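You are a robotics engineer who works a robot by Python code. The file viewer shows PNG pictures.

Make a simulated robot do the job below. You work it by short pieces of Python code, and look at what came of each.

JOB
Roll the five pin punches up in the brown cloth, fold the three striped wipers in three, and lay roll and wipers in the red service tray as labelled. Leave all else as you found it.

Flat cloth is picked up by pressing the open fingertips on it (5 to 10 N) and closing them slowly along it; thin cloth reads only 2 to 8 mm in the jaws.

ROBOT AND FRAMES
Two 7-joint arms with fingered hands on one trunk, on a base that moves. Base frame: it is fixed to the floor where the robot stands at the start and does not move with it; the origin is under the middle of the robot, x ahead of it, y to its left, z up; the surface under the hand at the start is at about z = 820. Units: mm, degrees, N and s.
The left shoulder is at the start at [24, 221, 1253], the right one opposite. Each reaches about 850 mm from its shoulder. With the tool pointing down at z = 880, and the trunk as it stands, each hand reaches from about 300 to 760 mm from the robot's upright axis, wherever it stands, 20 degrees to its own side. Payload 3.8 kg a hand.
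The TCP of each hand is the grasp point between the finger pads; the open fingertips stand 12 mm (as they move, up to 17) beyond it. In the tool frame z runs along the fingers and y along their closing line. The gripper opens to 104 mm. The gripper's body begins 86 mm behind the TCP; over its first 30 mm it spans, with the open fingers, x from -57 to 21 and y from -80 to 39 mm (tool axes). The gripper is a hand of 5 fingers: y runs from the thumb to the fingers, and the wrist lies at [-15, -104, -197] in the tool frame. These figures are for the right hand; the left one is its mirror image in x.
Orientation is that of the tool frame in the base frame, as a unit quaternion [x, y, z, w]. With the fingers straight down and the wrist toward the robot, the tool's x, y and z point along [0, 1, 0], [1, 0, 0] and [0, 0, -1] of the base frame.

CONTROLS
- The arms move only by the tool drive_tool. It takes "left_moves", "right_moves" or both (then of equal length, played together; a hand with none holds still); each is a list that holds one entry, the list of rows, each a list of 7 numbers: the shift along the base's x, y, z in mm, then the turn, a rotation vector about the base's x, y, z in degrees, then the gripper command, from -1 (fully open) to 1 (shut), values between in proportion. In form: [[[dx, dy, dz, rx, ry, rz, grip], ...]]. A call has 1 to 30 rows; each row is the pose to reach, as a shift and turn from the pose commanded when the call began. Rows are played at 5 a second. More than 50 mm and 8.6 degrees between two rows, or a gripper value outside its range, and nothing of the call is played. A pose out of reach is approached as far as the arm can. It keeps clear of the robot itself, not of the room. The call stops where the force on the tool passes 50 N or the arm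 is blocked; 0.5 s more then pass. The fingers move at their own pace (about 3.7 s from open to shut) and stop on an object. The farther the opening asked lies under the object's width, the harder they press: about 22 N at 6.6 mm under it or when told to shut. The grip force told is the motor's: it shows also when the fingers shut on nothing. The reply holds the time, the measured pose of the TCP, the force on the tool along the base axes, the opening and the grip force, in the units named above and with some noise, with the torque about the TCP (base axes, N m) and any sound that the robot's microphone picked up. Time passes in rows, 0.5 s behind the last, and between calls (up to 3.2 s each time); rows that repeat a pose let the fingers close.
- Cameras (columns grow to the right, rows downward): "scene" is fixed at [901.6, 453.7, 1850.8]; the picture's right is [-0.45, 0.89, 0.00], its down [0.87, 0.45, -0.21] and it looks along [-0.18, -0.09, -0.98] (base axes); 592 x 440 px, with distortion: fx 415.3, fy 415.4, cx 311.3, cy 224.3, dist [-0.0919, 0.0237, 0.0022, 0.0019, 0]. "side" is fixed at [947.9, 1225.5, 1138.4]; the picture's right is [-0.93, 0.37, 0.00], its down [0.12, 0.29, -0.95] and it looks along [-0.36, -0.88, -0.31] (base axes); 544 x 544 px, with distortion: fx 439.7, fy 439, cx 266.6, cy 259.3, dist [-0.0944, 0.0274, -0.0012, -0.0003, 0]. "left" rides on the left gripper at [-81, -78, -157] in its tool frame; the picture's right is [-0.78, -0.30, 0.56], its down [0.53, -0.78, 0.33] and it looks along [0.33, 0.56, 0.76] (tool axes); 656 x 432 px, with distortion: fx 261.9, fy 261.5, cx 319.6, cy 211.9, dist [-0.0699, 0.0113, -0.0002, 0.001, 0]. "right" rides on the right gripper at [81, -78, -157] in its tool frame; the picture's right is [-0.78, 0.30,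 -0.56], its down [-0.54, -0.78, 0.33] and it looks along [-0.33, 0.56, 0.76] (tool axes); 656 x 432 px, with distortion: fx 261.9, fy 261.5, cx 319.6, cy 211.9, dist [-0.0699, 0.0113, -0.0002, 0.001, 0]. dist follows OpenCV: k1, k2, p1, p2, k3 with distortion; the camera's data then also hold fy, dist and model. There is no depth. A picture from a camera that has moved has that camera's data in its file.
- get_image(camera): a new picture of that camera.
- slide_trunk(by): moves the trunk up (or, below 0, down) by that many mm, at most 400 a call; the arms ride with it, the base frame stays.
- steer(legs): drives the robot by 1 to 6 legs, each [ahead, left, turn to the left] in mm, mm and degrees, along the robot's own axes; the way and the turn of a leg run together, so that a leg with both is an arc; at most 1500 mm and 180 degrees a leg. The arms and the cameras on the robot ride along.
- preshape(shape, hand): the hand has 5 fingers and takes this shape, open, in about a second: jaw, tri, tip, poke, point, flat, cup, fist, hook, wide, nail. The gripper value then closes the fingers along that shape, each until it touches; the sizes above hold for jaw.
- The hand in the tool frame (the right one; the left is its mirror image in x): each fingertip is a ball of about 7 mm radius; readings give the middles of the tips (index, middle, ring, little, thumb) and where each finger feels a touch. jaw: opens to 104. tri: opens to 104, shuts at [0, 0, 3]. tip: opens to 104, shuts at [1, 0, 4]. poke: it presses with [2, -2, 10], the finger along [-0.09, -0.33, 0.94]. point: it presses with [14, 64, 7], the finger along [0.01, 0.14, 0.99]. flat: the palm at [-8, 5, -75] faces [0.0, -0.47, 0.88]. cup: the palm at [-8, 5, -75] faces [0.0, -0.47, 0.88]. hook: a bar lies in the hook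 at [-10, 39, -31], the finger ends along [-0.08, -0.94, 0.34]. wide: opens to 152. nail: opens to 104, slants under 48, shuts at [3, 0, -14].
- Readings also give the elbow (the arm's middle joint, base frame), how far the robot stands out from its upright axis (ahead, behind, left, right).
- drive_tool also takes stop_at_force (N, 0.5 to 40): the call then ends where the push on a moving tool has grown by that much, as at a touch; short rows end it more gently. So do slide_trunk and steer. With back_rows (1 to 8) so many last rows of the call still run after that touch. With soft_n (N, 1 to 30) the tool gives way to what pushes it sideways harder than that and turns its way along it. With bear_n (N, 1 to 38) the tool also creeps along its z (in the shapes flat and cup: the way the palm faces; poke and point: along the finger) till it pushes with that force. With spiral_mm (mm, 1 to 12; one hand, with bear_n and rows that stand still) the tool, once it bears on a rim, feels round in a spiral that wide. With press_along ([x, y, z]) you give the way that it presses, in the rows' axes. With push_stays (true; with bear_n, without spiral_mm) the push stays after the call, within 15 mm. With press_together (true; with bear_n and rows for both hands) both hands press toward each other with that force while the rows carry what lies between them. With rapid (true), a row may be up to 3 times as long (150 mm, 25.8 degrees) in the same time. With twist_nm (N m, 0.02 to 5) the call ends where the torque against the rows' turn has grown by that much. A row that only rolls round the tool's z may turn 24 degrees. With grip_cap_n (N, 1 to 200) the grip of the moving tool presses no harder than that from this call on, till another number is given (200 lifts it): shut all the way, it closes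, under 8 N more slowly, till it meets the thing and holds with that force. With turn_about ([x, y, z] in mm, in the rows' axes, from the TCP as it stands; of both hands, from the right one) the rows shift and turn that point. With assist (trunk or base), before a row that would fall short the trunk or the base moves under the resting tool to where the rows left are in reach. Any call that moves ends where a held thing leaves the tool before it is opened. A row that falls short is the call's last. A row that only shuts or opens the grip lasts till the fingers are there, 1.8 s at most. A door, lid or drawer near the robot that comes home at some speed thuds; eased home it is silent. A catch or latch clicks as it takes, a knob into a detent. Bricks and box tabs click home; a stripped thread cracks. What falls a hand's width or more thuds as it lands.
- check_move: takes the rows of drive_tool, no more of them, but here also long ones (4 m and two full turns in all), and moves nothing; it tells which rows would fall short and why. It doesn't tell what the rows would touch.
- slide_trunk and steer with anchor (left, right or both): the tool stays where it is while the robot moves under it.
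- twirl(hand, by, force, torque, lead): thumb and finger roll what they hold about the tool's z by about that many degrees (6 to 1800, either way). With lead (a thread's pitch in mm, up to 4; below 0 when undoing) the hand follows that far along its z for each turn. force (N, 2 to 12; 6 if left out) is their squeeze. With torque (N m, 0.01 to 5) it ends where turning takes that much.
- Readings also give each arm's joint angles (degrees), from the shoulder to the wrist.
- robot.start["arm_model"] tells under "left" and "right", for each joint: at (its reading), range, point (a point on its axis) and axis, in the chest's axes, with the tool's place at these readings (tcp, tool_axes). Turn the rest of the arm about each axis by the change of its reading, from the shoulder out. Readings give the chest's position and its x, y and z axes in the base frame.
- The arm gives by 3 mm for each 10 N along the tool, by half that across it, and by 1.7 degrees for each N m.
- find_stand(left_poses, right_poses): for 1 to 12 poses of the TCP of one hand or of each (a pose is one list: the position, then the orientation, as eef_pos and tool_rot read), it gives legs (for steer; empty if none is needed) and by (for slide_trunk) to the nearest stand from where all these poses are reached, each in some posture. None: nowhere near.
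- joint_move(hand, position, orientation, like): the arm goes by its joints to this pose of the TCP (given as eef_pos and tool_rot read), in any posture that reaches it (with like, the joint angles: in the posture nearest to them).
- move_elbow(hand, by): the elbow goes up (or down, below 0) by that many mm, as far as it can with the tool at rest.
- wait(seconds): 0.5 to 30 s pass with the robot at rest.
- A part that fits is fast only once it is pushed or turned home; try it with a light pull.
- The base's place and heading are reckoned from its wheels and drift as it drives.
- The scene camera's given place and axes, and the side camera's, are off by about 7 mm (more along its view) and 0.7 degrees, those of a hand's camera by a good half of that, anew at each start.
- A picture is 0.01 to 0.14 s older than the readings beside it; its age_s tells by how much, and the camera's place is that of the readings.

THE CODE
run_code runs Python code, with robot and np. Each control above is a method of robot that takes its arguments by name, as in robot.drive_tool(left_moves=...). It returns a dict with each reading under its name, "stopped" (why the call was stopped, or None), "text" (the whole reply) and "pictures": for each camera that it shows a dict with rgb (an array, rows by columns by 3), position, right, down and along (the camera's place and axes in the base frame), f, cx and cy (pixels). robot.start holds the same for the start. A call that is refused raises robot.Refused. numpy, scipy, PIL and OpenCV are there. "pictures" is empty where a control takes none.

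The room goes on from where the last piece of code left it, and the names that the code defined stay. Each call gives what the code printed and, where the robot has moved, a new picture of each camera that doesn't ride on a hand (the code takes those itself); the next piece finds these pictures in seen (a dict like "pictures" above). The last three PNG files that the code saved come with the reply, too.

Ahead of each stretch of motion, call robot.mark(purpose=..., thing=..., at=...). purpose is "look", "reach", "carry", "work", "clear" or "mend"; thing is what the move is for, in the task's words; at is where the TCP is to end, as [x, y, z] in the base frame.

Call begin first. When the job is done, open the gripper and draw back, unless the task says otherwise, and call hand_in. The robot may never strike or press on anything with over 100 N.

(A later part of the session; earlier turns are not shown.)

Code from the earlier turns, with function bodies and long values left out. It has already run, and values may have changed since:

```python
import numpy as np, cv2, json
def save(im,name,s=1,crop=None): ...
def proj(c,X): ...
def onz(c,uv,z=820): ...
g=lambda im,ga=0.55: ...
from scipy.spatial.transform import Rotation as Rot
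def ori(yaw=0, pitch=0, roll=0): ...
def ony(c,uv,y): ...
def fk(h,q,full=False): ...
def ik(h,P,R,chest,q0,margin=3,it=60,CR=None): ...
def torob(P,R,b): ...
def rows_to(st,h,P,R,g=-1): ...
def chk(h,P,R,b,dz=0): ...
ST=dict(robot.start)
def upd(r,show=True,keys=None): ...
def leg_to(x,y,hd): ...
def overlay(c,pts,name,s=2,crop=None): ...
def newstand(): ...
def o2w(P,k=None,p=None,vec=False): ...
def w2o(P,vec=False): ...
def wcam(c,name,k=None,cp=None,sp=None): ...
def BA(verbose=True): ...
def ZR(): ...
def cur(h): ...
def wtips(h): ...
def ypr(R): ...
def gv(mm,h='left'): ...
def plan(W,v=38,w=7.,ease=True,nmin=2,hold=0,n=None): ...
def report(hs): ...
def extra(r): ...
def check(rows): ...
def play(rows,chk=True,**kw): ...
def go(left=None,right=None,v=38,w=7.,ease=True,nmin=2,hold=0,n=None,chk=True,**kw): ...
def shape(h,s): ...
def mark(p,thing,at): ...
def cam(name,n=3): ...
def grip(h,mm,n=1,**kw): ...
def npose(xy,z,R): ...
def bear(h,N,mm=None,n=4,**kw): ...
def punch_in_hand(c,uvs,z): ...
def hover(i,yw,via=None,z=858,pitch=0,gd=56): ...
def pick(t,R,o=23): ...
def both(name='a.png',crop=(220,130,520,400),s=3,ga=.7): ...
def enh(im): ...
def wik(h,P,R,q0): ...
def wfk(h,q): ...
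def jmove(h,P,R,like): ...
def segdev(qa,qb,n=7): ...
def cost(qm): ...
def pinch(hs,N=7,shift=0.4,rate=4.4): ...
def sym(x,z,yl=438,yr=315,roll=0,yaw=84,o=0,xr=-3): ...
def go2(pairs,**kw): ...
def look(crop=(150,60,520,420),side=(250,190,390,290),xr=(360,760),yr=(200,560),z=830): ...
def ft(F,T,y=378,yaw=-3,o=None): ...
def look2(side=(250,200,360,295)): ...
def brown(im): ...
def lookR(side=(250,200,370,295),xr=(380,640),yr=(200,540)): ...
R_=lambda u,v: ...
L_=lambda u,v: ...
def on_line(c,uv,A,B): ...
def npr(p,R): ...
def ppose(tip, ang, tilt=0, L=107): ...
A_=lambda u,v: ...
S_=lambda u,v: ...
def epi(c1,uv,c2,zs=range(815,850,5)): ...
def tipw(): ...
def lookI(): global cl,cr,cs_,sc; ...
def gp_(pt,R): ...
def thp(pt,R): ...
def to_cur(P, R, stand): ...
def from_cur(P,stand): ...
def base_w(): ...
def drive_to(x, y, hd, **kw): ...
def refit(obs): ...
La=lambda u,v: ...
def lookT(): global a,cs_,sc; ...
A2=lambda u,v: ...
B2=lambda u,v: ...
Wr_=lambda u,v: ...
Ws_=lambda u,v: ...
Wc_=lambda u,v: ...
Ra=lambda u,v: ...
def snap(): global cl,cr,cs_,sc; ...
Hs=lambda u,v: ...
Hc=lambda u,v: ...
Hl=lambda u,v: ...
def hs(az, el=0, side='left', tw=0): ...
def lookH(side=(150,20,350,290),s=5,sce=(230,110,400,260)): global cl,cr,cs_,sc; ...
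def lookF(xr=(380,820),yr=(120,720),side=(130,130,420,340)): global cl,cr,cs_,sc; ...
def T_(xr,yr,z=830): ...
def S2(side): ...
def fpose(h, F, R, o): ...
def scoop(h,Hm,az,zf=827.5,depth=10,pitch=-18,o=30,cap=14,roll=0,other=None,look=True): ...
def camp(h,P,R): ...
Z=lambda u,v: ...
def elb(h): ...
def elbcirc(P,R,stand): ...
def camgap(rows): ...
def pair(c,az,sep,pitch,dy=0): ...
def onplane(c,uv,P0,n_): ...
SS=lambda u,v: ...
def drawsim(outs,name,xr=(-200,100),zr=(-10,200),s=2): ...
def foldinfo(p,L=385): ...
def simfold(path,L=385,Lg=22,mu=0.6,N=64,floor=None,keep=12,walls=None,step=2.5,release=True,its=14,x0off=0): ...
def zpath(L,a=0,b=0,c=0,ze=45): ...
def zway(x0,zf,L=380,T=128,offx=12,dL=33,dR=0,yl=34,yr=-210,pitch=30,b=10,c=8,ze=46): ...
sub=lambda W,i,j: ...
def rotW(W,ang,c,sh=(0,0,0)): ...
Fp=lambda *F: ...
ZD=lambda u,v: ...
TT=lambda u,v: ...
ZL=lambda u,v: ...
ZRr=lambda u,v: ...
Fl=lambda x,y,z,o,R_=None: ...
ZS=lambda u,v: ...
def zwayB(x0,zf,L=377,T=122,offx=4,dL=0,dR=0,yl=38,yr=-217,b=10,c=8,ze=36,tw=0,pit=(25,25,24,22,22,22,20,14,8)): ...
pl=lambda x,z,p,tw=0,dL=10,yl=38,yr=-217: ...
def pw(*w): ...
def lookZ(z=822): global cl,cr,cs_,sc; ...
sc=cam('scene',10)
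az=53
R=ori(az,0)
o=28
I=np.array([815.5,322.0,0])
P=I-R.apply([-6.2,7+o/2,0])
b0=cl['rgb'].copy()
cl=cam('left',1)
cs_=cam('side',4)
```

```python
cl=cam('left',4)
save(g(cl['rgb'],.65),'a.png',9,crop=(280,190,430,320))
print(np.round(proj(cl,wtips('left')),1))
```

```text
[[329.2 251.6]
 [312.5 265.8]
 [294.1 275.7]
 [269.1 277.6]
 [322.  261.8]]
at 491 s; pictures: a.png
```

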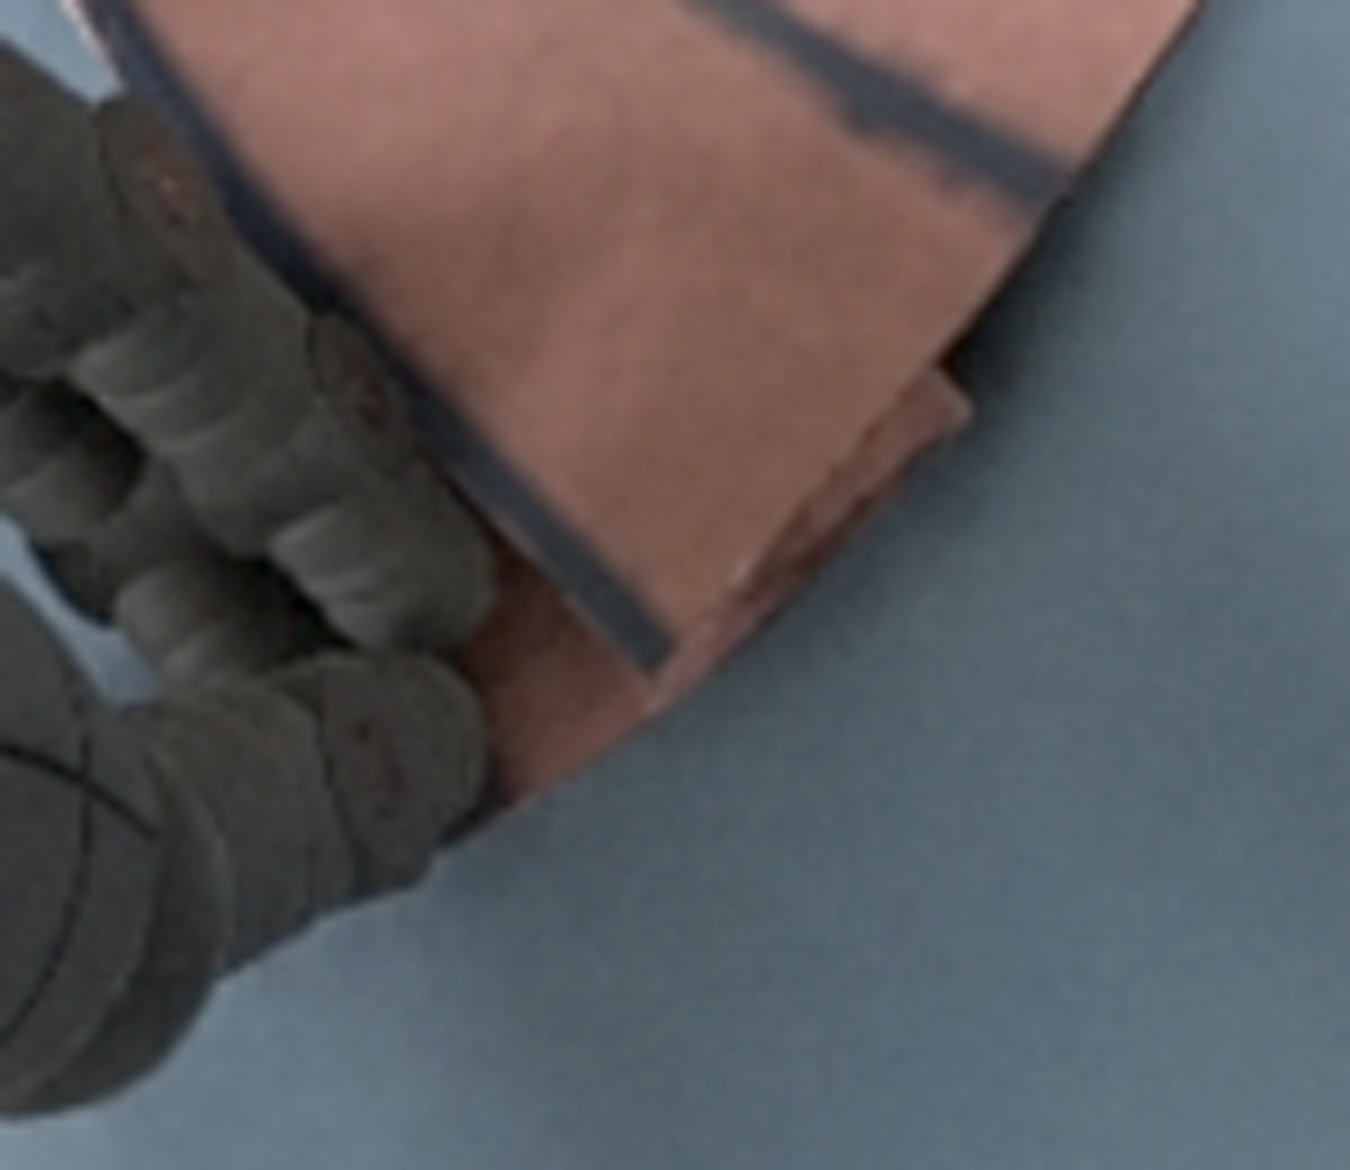

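```python
mark('work','pink wiper',[745,352,825])
go(left=[([745,352,825.4],ori(42,0),None)],v=9,bear_n=5,chk=False)
lookF(xr=(640,1060),yr=(220,600),side=(130,130,420,340))
```

```text
  > left joints allow a turn about the tool's z of: [70.0, -80.0]
left W [745.8 351.7 827. ] ypr [42.1  0.1  0. ] F [1.5, -1.1, 5.4] open 0.0 gf 21.8 q [87, 72, -122, 103, 43, -74, 129] elb [ 537.  536. 1222.]
at 494 s; pictures: scene, side, a.png, b.png, c.png
```

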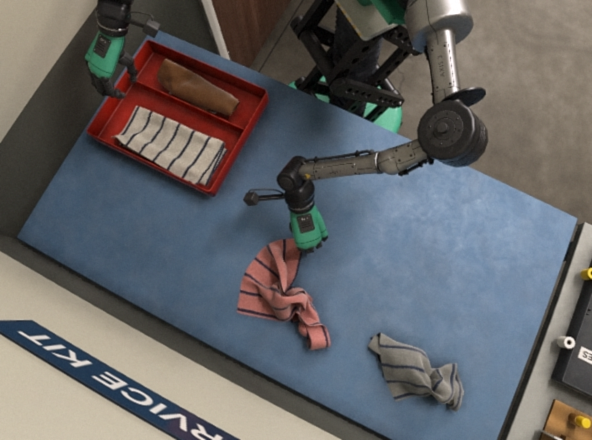

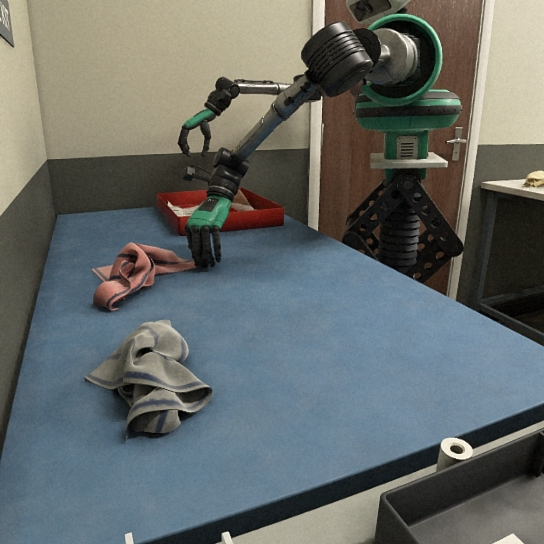

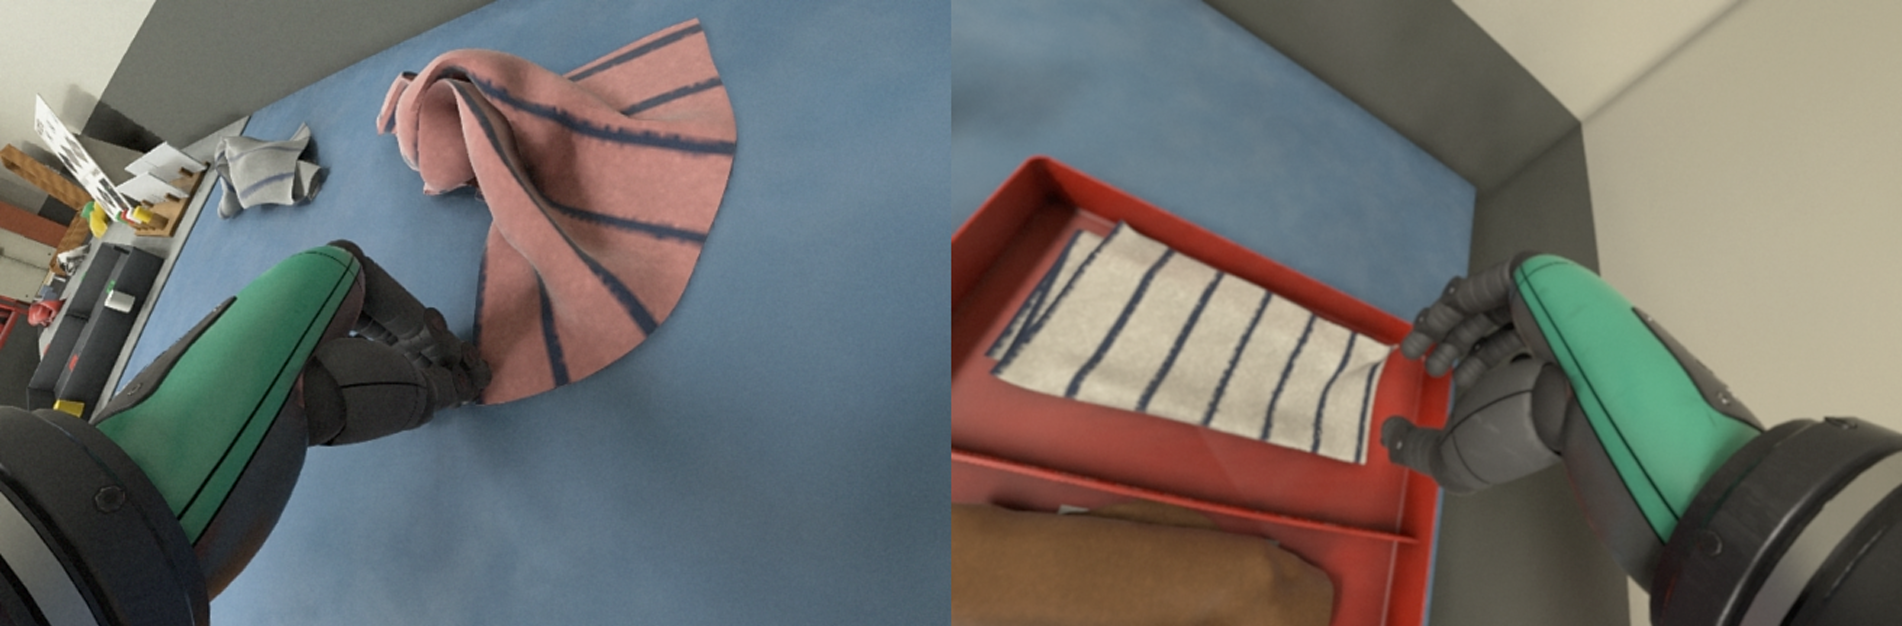

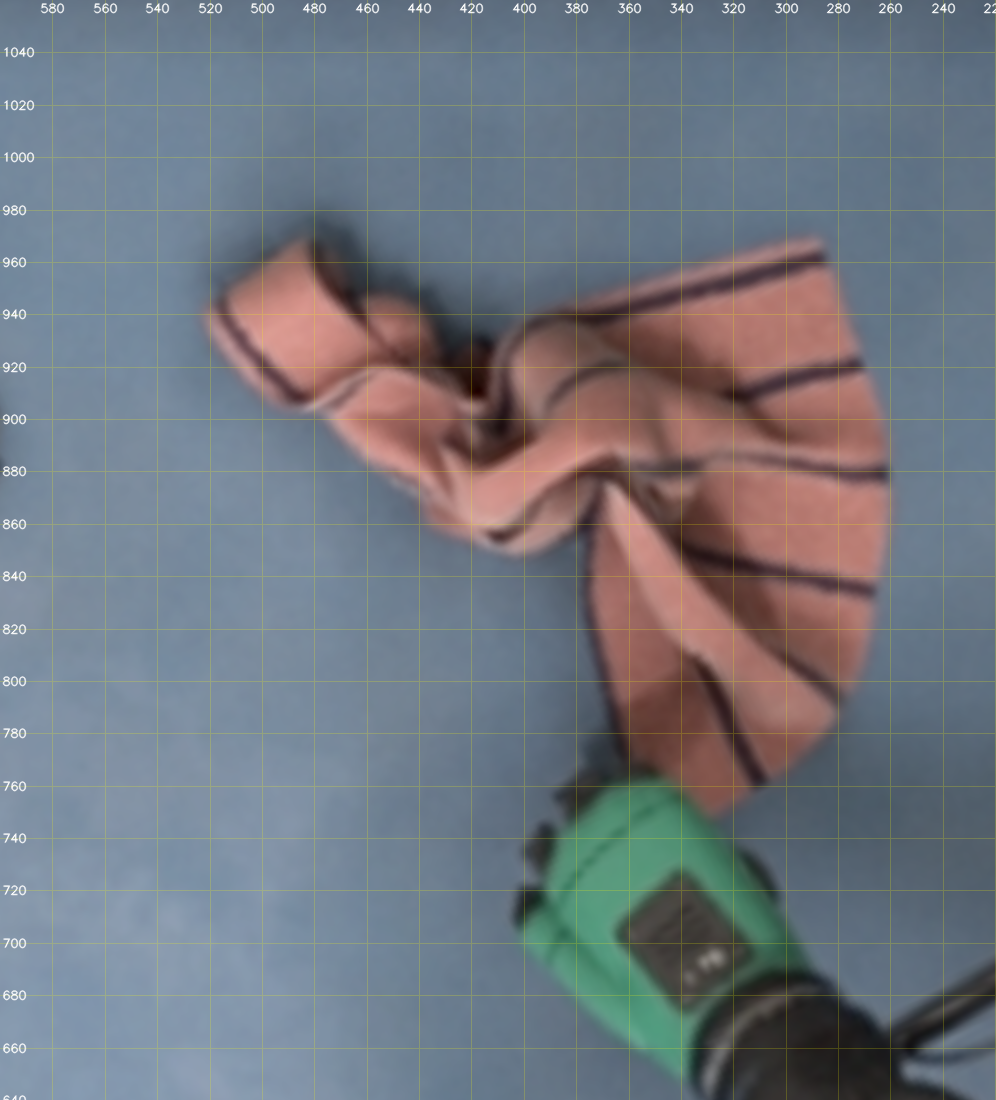

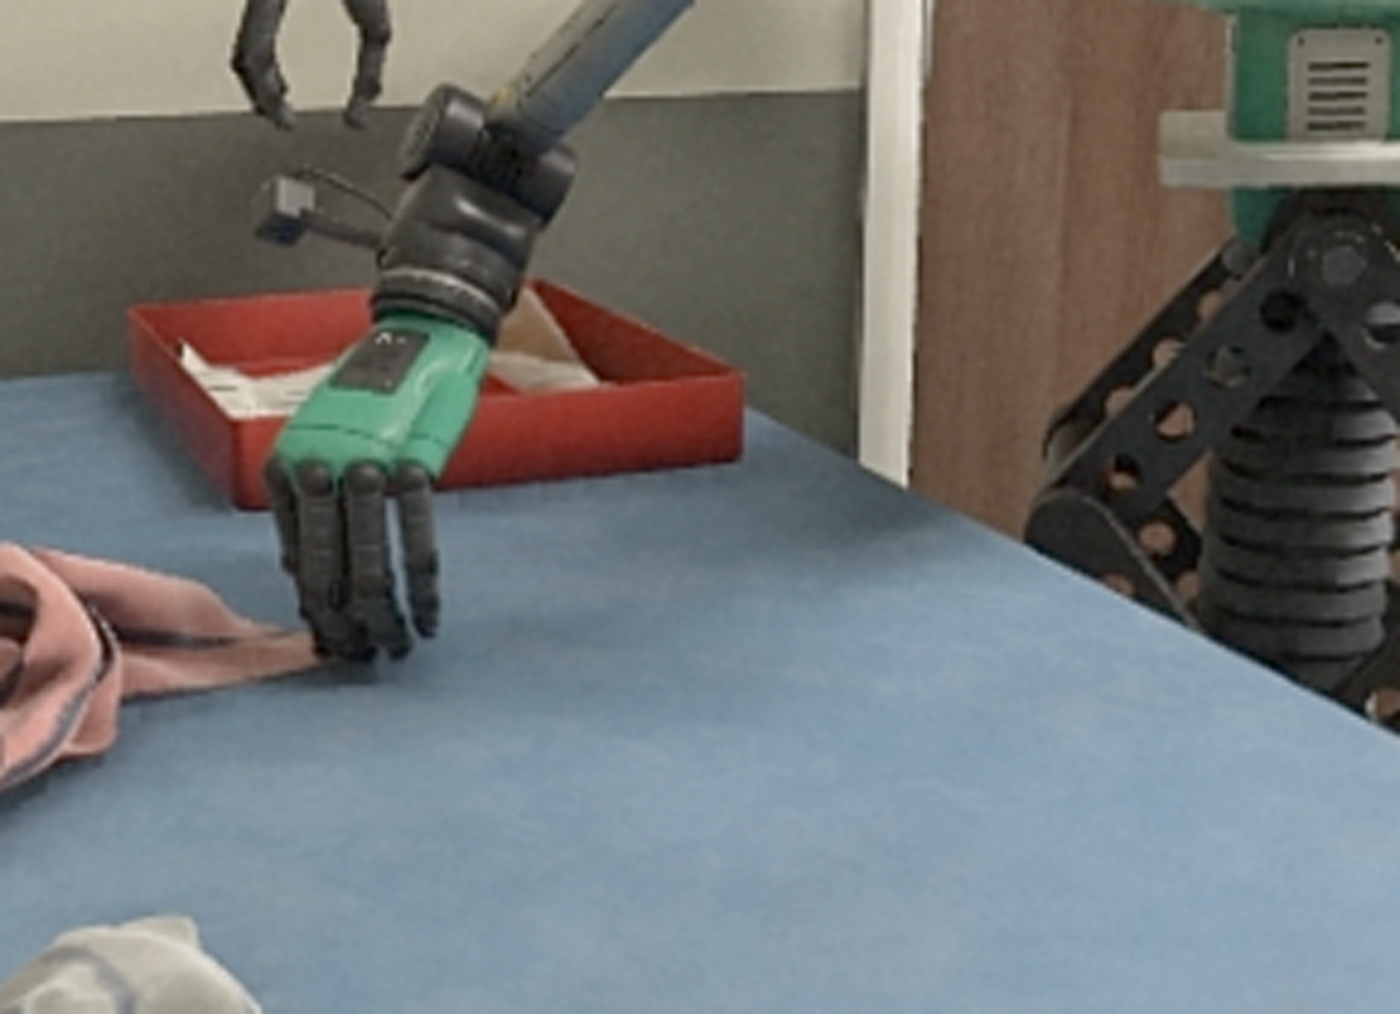

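```python
cl=cam('left',4)
save(g(cl['rgb'],.6),'a.png',10,crop=(280,210,400,310))
print(ST['left_fingertips'],ST['left_touch']); print(wtips('left'))
```

```text
[[-7.2, 2.8, 4.1], [9.7, 0.7, 3.9], [27.6, 0.1, 0.1], [43.5, 2.4, -12.1], [0.6, 1.0, 3.2]] [None, None, [31.0, 43.5, -11.1], None, None]
[[752.7 348.2 822.9]
 [739.8 359.3 823.1]
 [727.4 372.2 826.9]
 [718.4 385.5 839.1]
 [746.1 352.8 823.8]]
at 494 s; pictures: a.png
```

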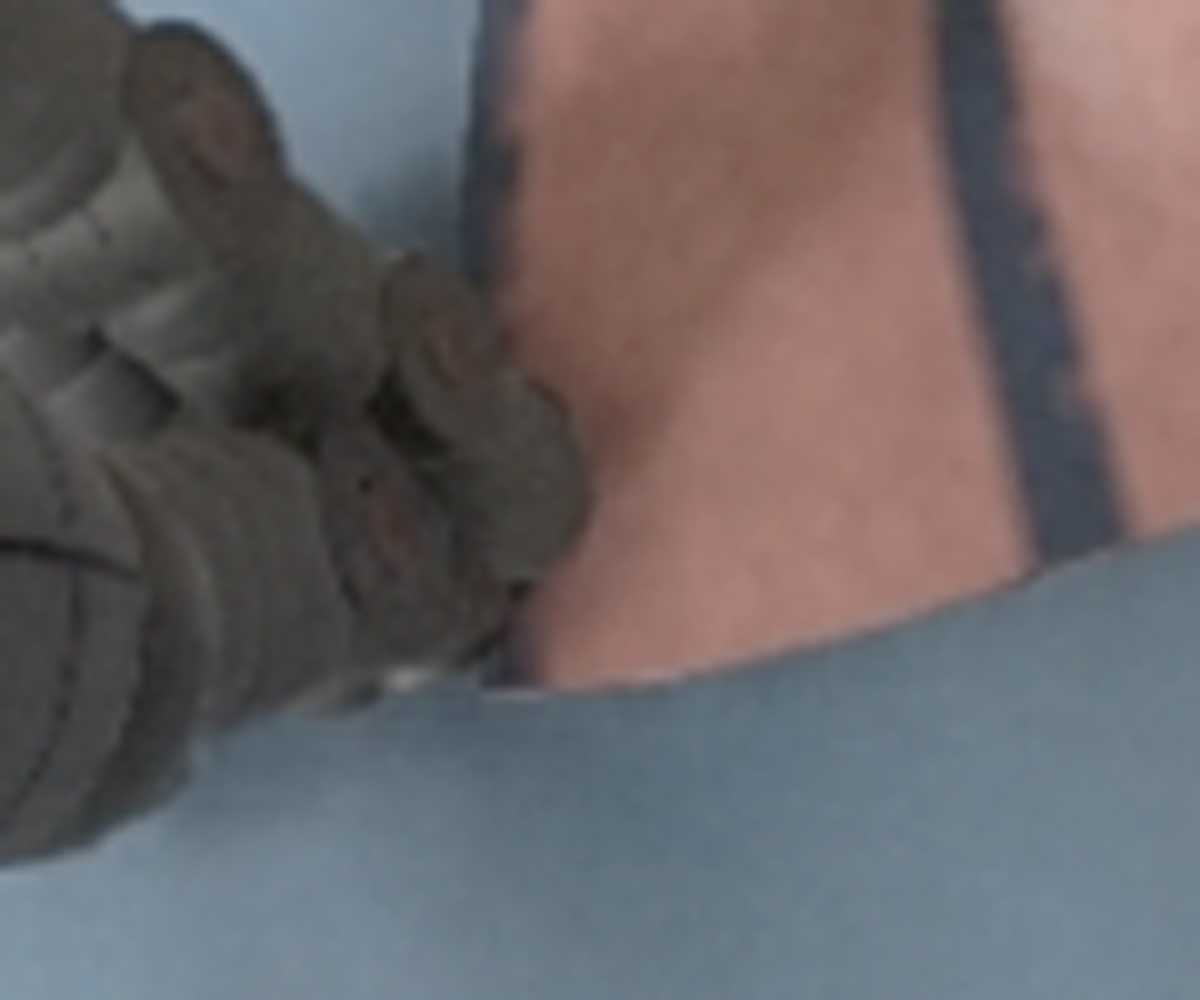

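```python
W={'left':[([660,425,827],ori(26,0),None),([560,505,827],ori(8,0),None)]}
rows=plan(W,v=14)
print(len(rows['left']),check(rows))
```

```text
19 every row is in reach
at 494 s; pictures: scene, side
```

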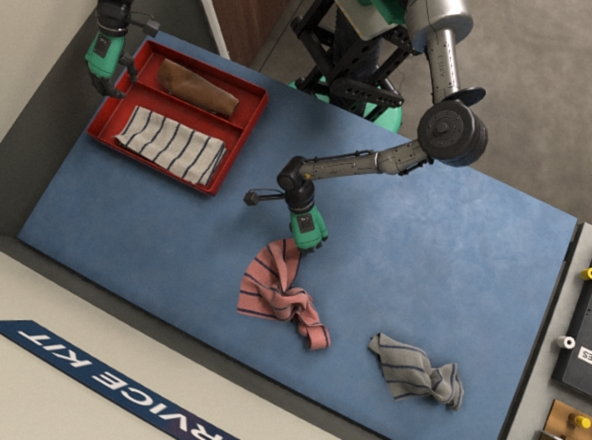

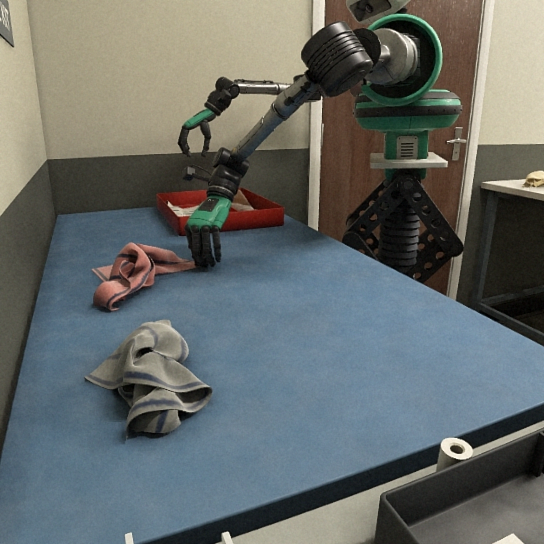

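```python
mark('carry','pink wiper',[560,505,827])
play(rows,chk=False,bear_n=5)
lookF(xr=(480,960),yr=(200,640),side=(130,130,460,370))
```

```text
> left joints allow a turn about the tool's z of: [320.0, -100.0]
left W [560.3 504.6 829.7] ypr [ 7.7 -0.1  0.1] F [1.9, -0.8, 6.3] open 0.0 gf 21.5 q [69, 123, -129, 133, -8, -40, 113] elb [ 325.  665. 1290.]
at 498 s; pictures: scene, side, a.png, b.png, c.png
```

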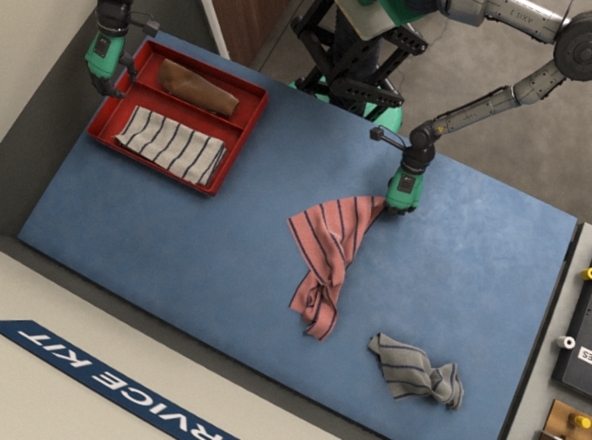

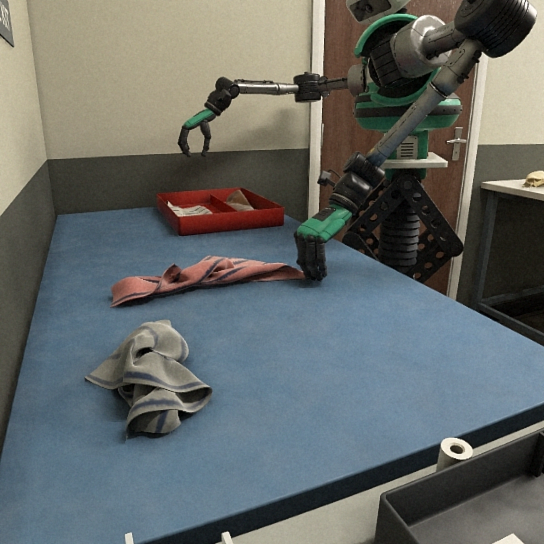

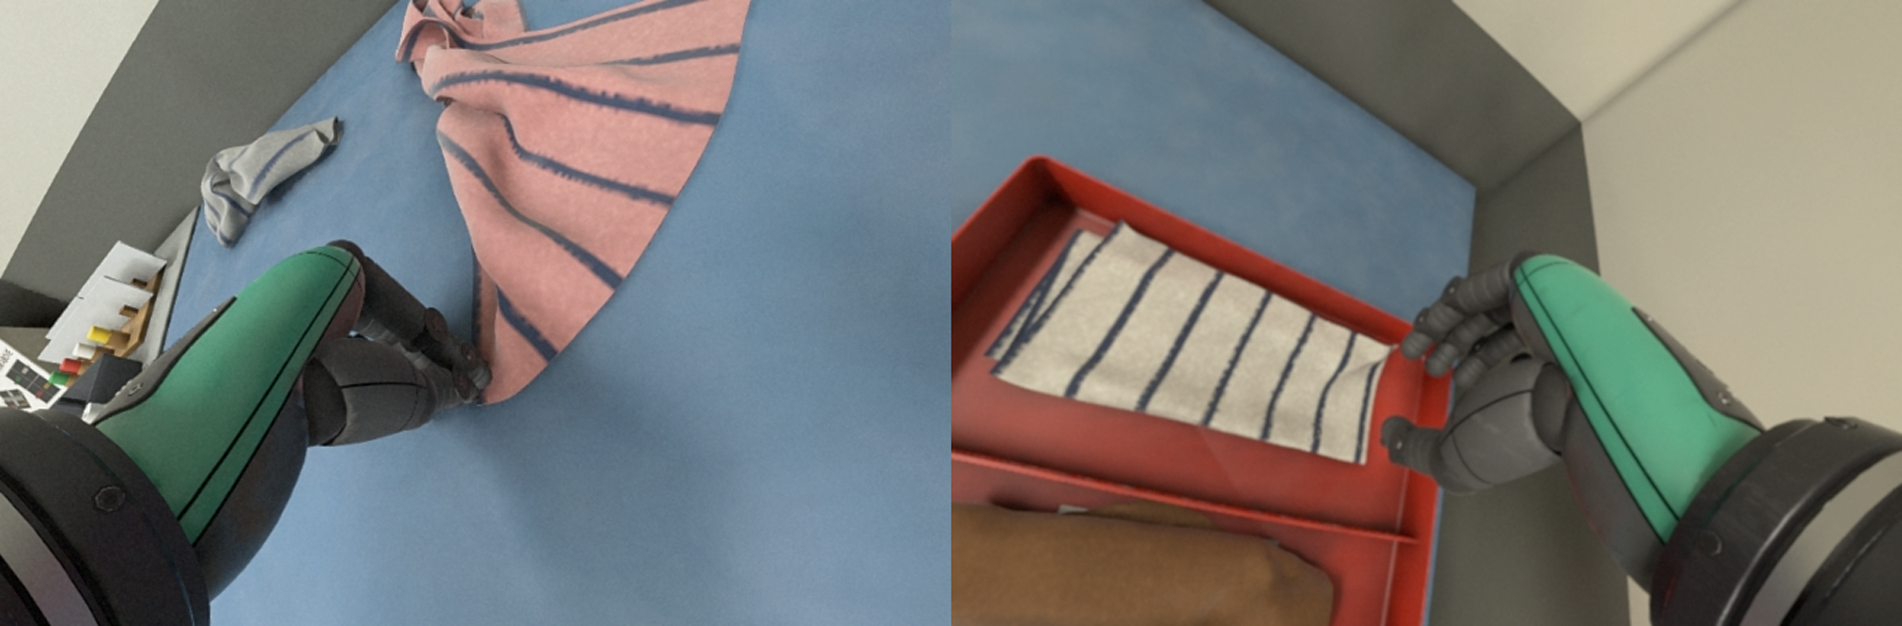

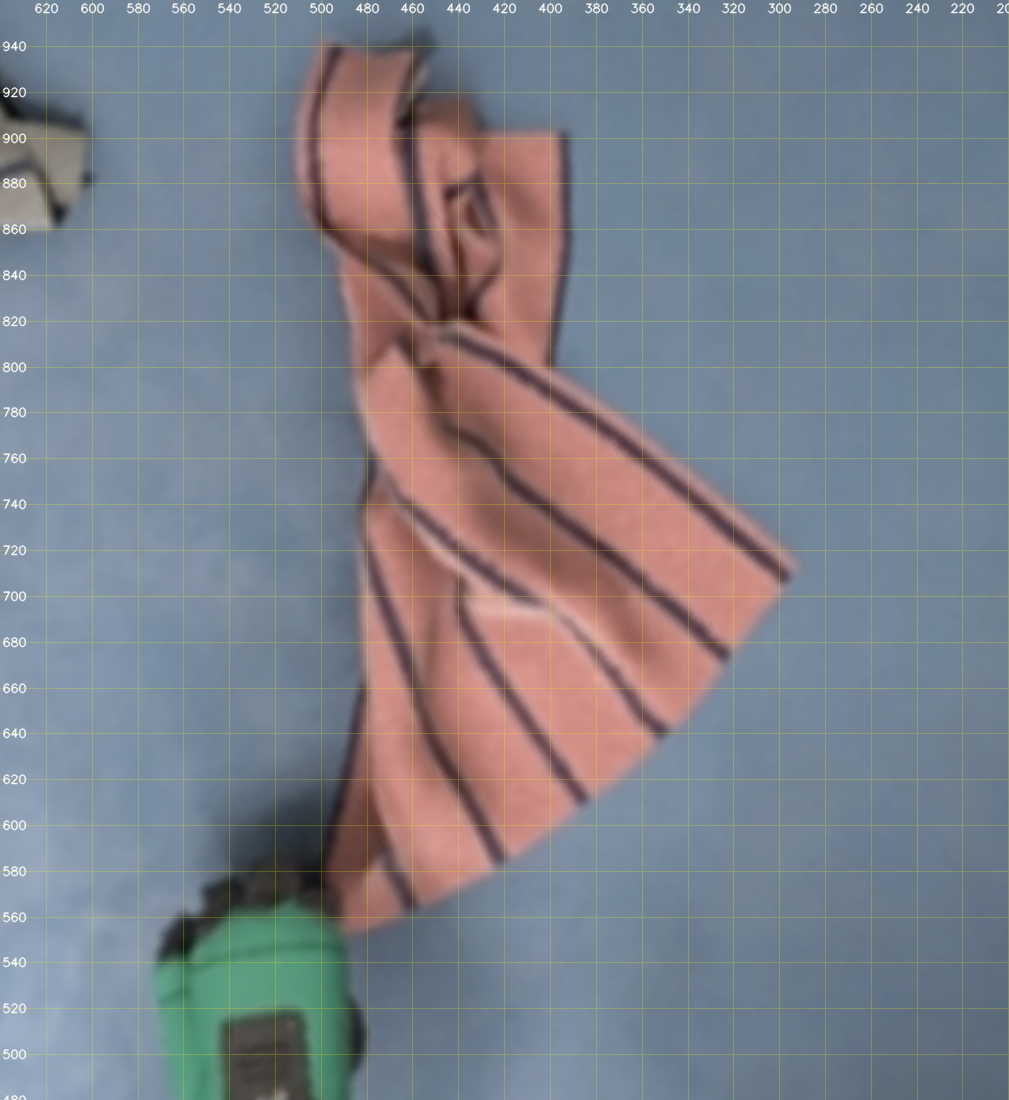

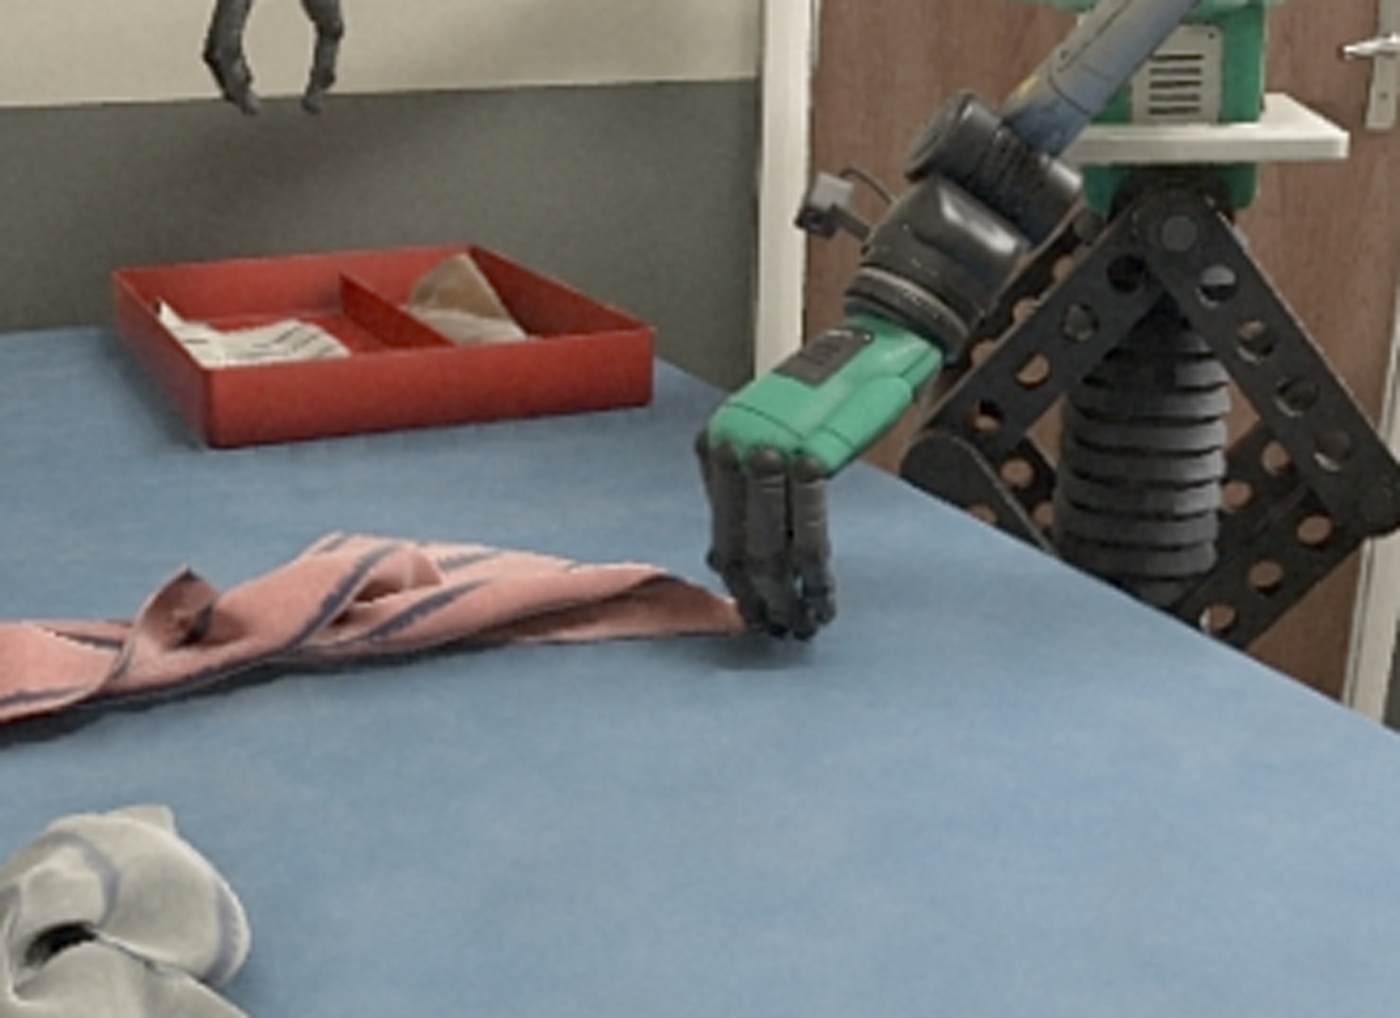

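```python
Fp=onz(sc,proj(sc,np.array([713,293,830.])),818); print('F',Fp)
print('N',onz(cl,(328,278.5),818))
# reach test for the planned stand
for hd in (12,20,28):
    st=(149.6,207,hd)
    for h,P,R in (('right',[709,302,830],ori(85,0)),('left',[556,499,827],ori(-25,0))):
        Pc,Rc=to_cur(np.array(P,float),R,st)
        sh=np.array([149.6,207,0])+Rot.from_euler('z',hd,degrees=True).apply([24,221 if h=='left' else -221,1253])
        wr=np.array(P)+R.apply([15 if h=='left' else -15,-104,-197])
        print(hd,h,np.round(np.linalg.norm(wr-sh)))
```

```text
F [710.8 291.1 818. ]
N [552.7 508.6 818. ]
12 right 581.0
12 left 430.0
20 right 552.0
20 left 456.0
28 right 525.0
28 left 483.0
at 498 s; pictures: none, as the robot has not moved
```

```python
mark('reach','pink wiper',[558,501,852])
go(left=[([559,503,843],ori(2,0),0),([558,501,852],ori(-25,0),52)],v=10,w=6)
r=drive_to(149.6,207,20,anchor='left')
print(r['stopped'])
lookF(xr=(480,960),yr=(200,640),side=(130,130,460,370))
```

```text
> left joints allow a turn about the tool's z of: [290.0, -130.0]
left W [556.4 501.5 850.4] ypr [-24.7  -0.    0. ] F [-0.2, 0.2, 0.3] open 50.8 gf 0.0 q [63, 130, -122, 129, -22, -10, 100] elb [ 301.  661. 1319.]
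  > cut short: leg 1
[151.7, 203.7, -14.4] [153.  205.6 -15.5]
left W [558.6 498.6 849.9] ypr [-25.1   0.1  -0.3] F [-0.3, 0.4, 0.2] open 50.8 gf 0.0 q [27, 104, -74, 124, 11, -15, 76] elb [ 292.  697. 1294.]
right W [ 720.7   26.  1010. ] ypr [8.9 0.  0.2] F [0.9, -0.5, 0.4] open 29.2 gf 0.1 q [86, 27, -87, 82, 63, -58, 36] elb [ 353. -187. 1217.]
None
at 504 s; pictures: scene, side, a.png, b.png, c.png
```

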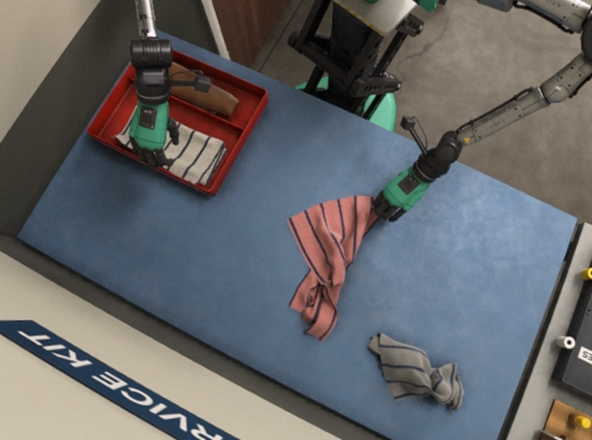

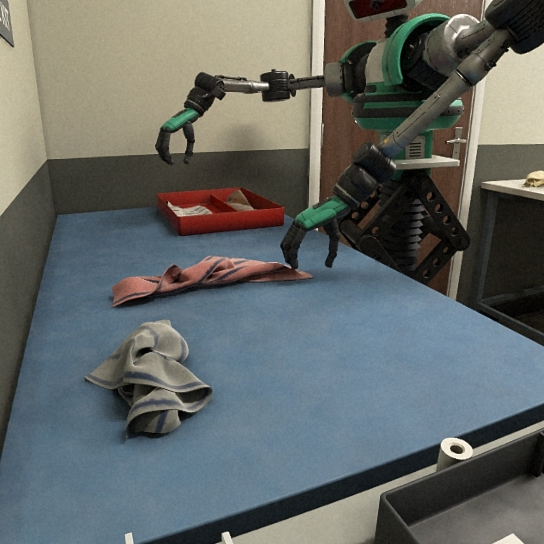

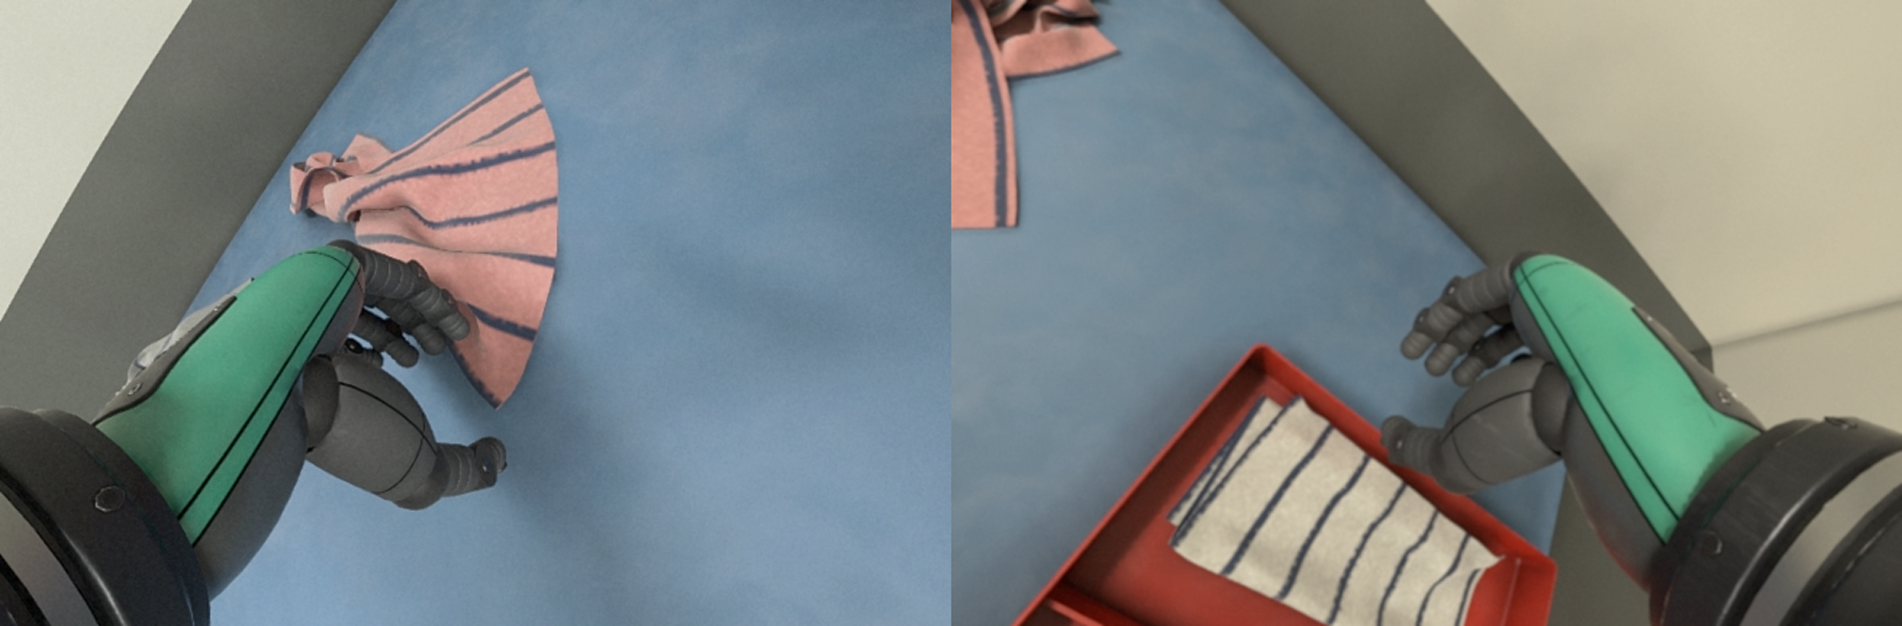

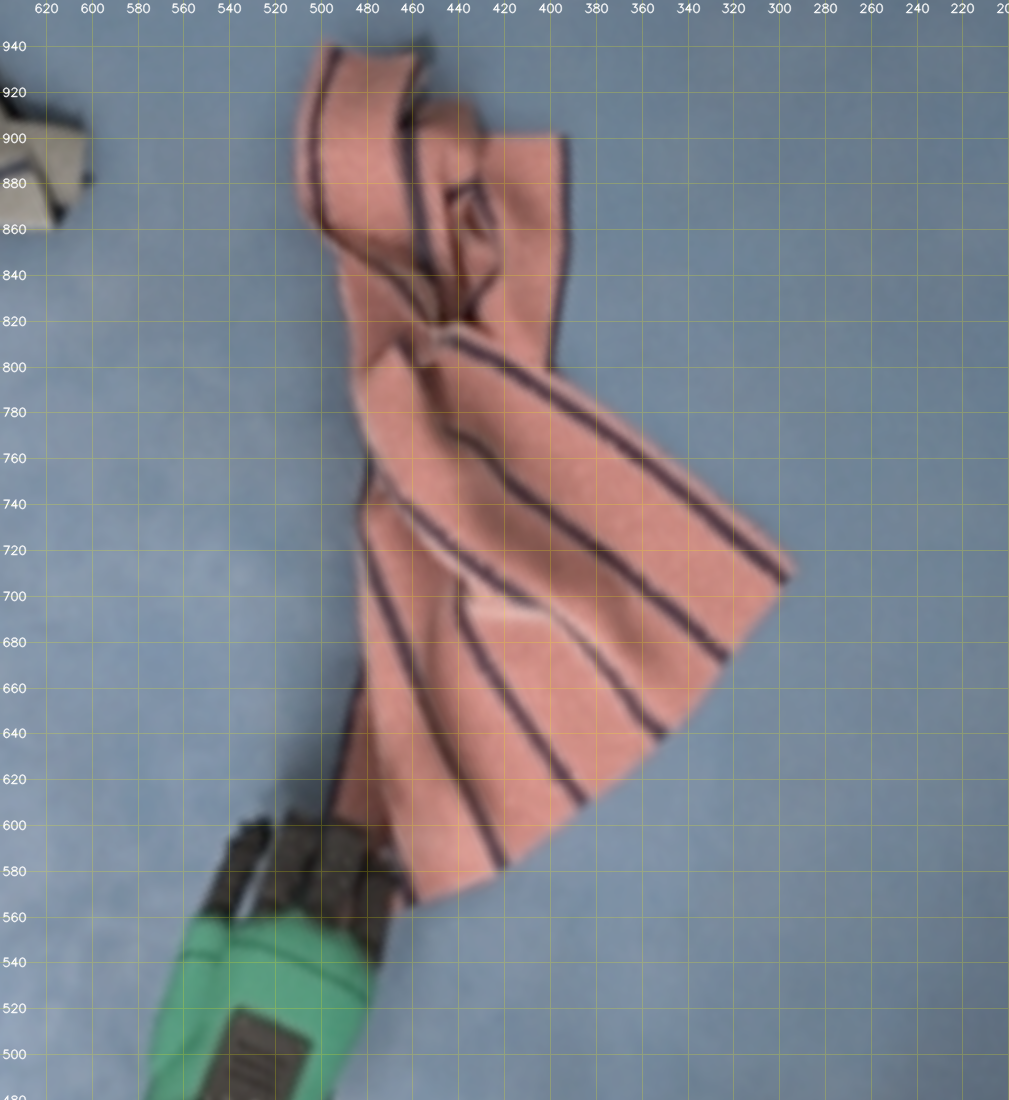

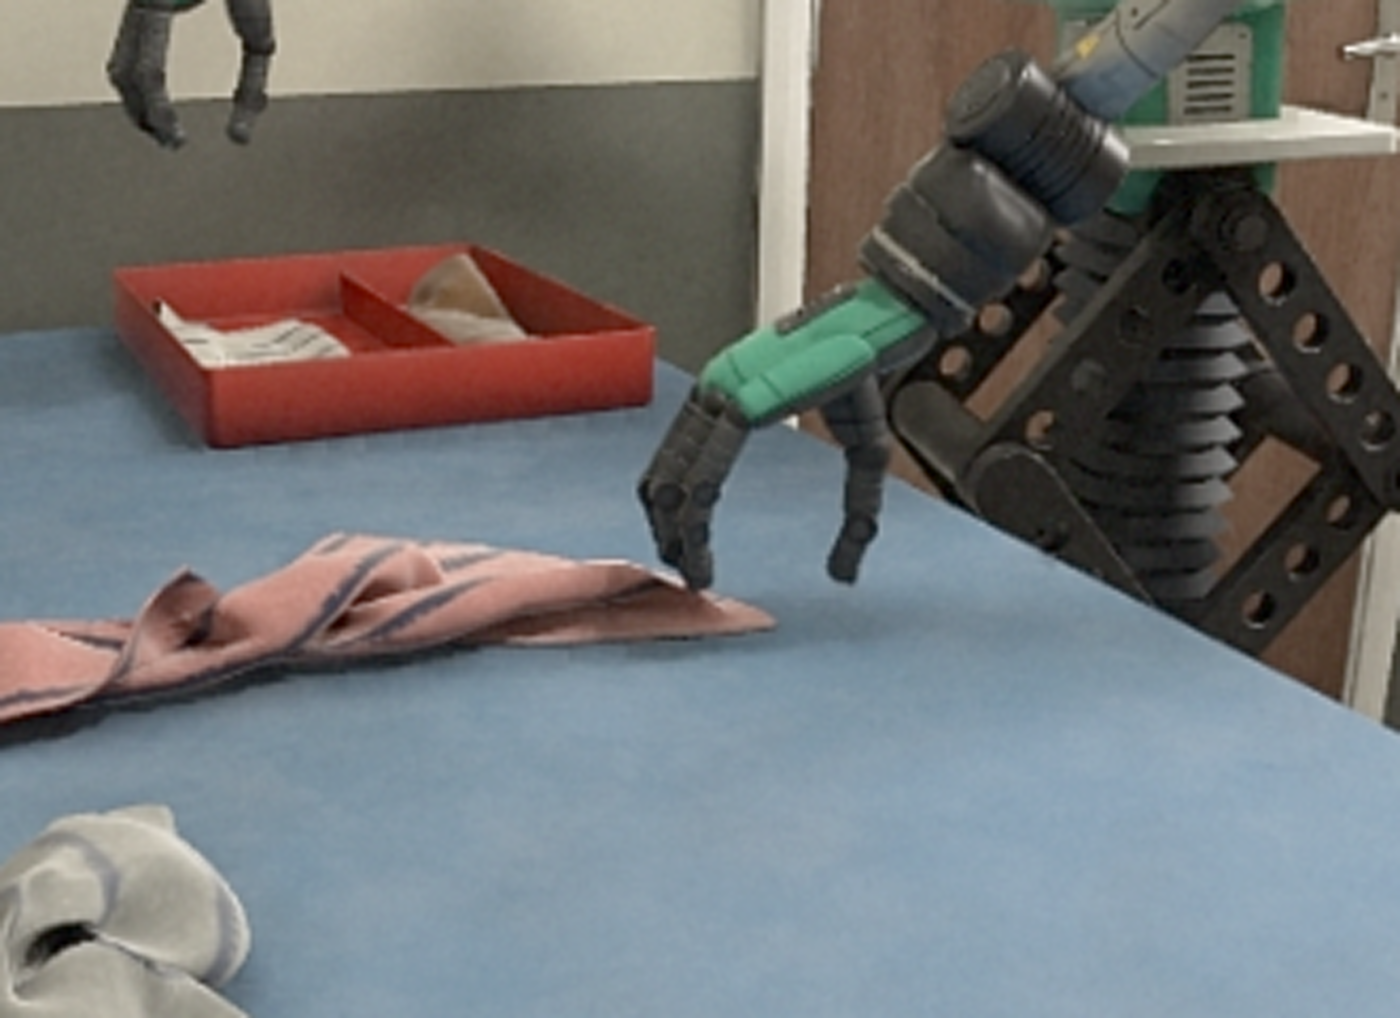

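```python
print(r['text'])
print(robot.start['arm_model']['left'])
```

```text
clock: 504.0
left_eef_pos: [551.7, 504.3, 849.9]
left_tool_rot: [0.839, 0.545, -0.002, 0.002]
left_wrist_force: [-0.3, 0.4, 0.2]
left_ft_torque: [-0.04, -0.03, 0.0]
left_opening: 50.8
left_grasp_force: 0.0
left_shape: jaw
left_fingertips: [[-6.3, 32.1, 3.6], [11.0, 33.1, 3.9], [28.3, 33.0, 0.2], [41.7, 35.8, -12.4], [0.2, -33.2, 3.1]]
left_joint angles: [27.2, 104.4, -74.0, 124.5, 11.4, -14.7, 75.9]
left_elbow: [291.9, 697.0, 1294.0]
right_eef_pos: [722.7, 34.8, 1010.0]
right_tool_rot: [0.643, 0.766, 0.001, -0.001]
right_wrist_force: [0.9, -0.5, 0.4]
right_ft_torque: [0.05, 0.16, 0.06]
right_opening: 29.2
right_grasp_force: 0.1
right_shape: jaw
right_fingertips: [[6.4, 23.2, 4.4], [-11.0, 22.5, 4.4], [-28.1, 24.0, 0.0], [-42.6, 23.9, -13.2], [0.2, -23.1, 2.8]]
right_joint angles: [85.5, 27.2, -86.9, 82.1, 62.8, -57.6, 36.5]
right_elbow: [353.1, -186.9, 1217.0]
trunk travel left (down, up): [-323.0, 134.0]
robot x, y, heading: [151.7, 203.7, -14.4]
stands out: [660.0, 360.0, 580.0, 400.0]
chest position: [135.1, 209.4, 1251.6]
chest axes: [[0.9665, -0.2522, -0.0488], [0.2525, 0.9676, 0.0], [0.0472, -0.0123, 0.9988]]
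cut short: leg 1
{'at': [-13.42, 28.15, 33.31, 131.03, 42.67, -88.23, -3.18], 'range': [[-66.0, 170.0], [-23.0, 147.0], [-147.0, 147.0], [2.0, 144.0], [-164.0, 164.0], [-115.0, 115.0], [-172.0, 172.0]], 'point': [[39.8, 152.0, 0.3], [39.8, 221.0, 0.3], [21.9, 262.3, -74.9], [5.9, 373.1, -248.4], [101.5, 398.9, -202.8], [278.3, 411.3, -67.4], [313.1, 411.2, -110.0]], 'axis': [[0.0, -1.0, -0.0001], [0.9727, 0.0, -0.2319], [0.2045, -0.4719, 0.8576], [0.4428, -0.7368, -0.511], [-0.7928, -0.0555, -0.6069], [0.0417, -0.9984, 0.0369], [-0.6323, 0.0022, 0.7747]], 'slides': [False, False, False, False, False, False, False], 'tcp': [390.3, 395.8, -260.4], 'tool_axes': [[0.0012, 1.0, -0.0018], [0.9992, -0.0012, 0.0387], [0.0387, -0.0018, -0.9992]]}
at 504 s; pictures: none, as the robot has not moved
```

```python
r=upd(robot.move_elbow(hand='left',by=-100),False); extra(r); report(['left'])
if ST['left_joint angles'][1]<88:
    r=drive_to(149.6,207,18,anchor='left')
```

```text
left W [558.7 498.8 849.7] ypr [-25.1   0.1  -0.2] F [-0.1, 0.3, 0.1] open 50.8 gf 0.1 q [108, 115, -141, 125, 49, -28, 19] elb [ 206.  702. 1200.]
at 506 s; pictures: scene, side
```

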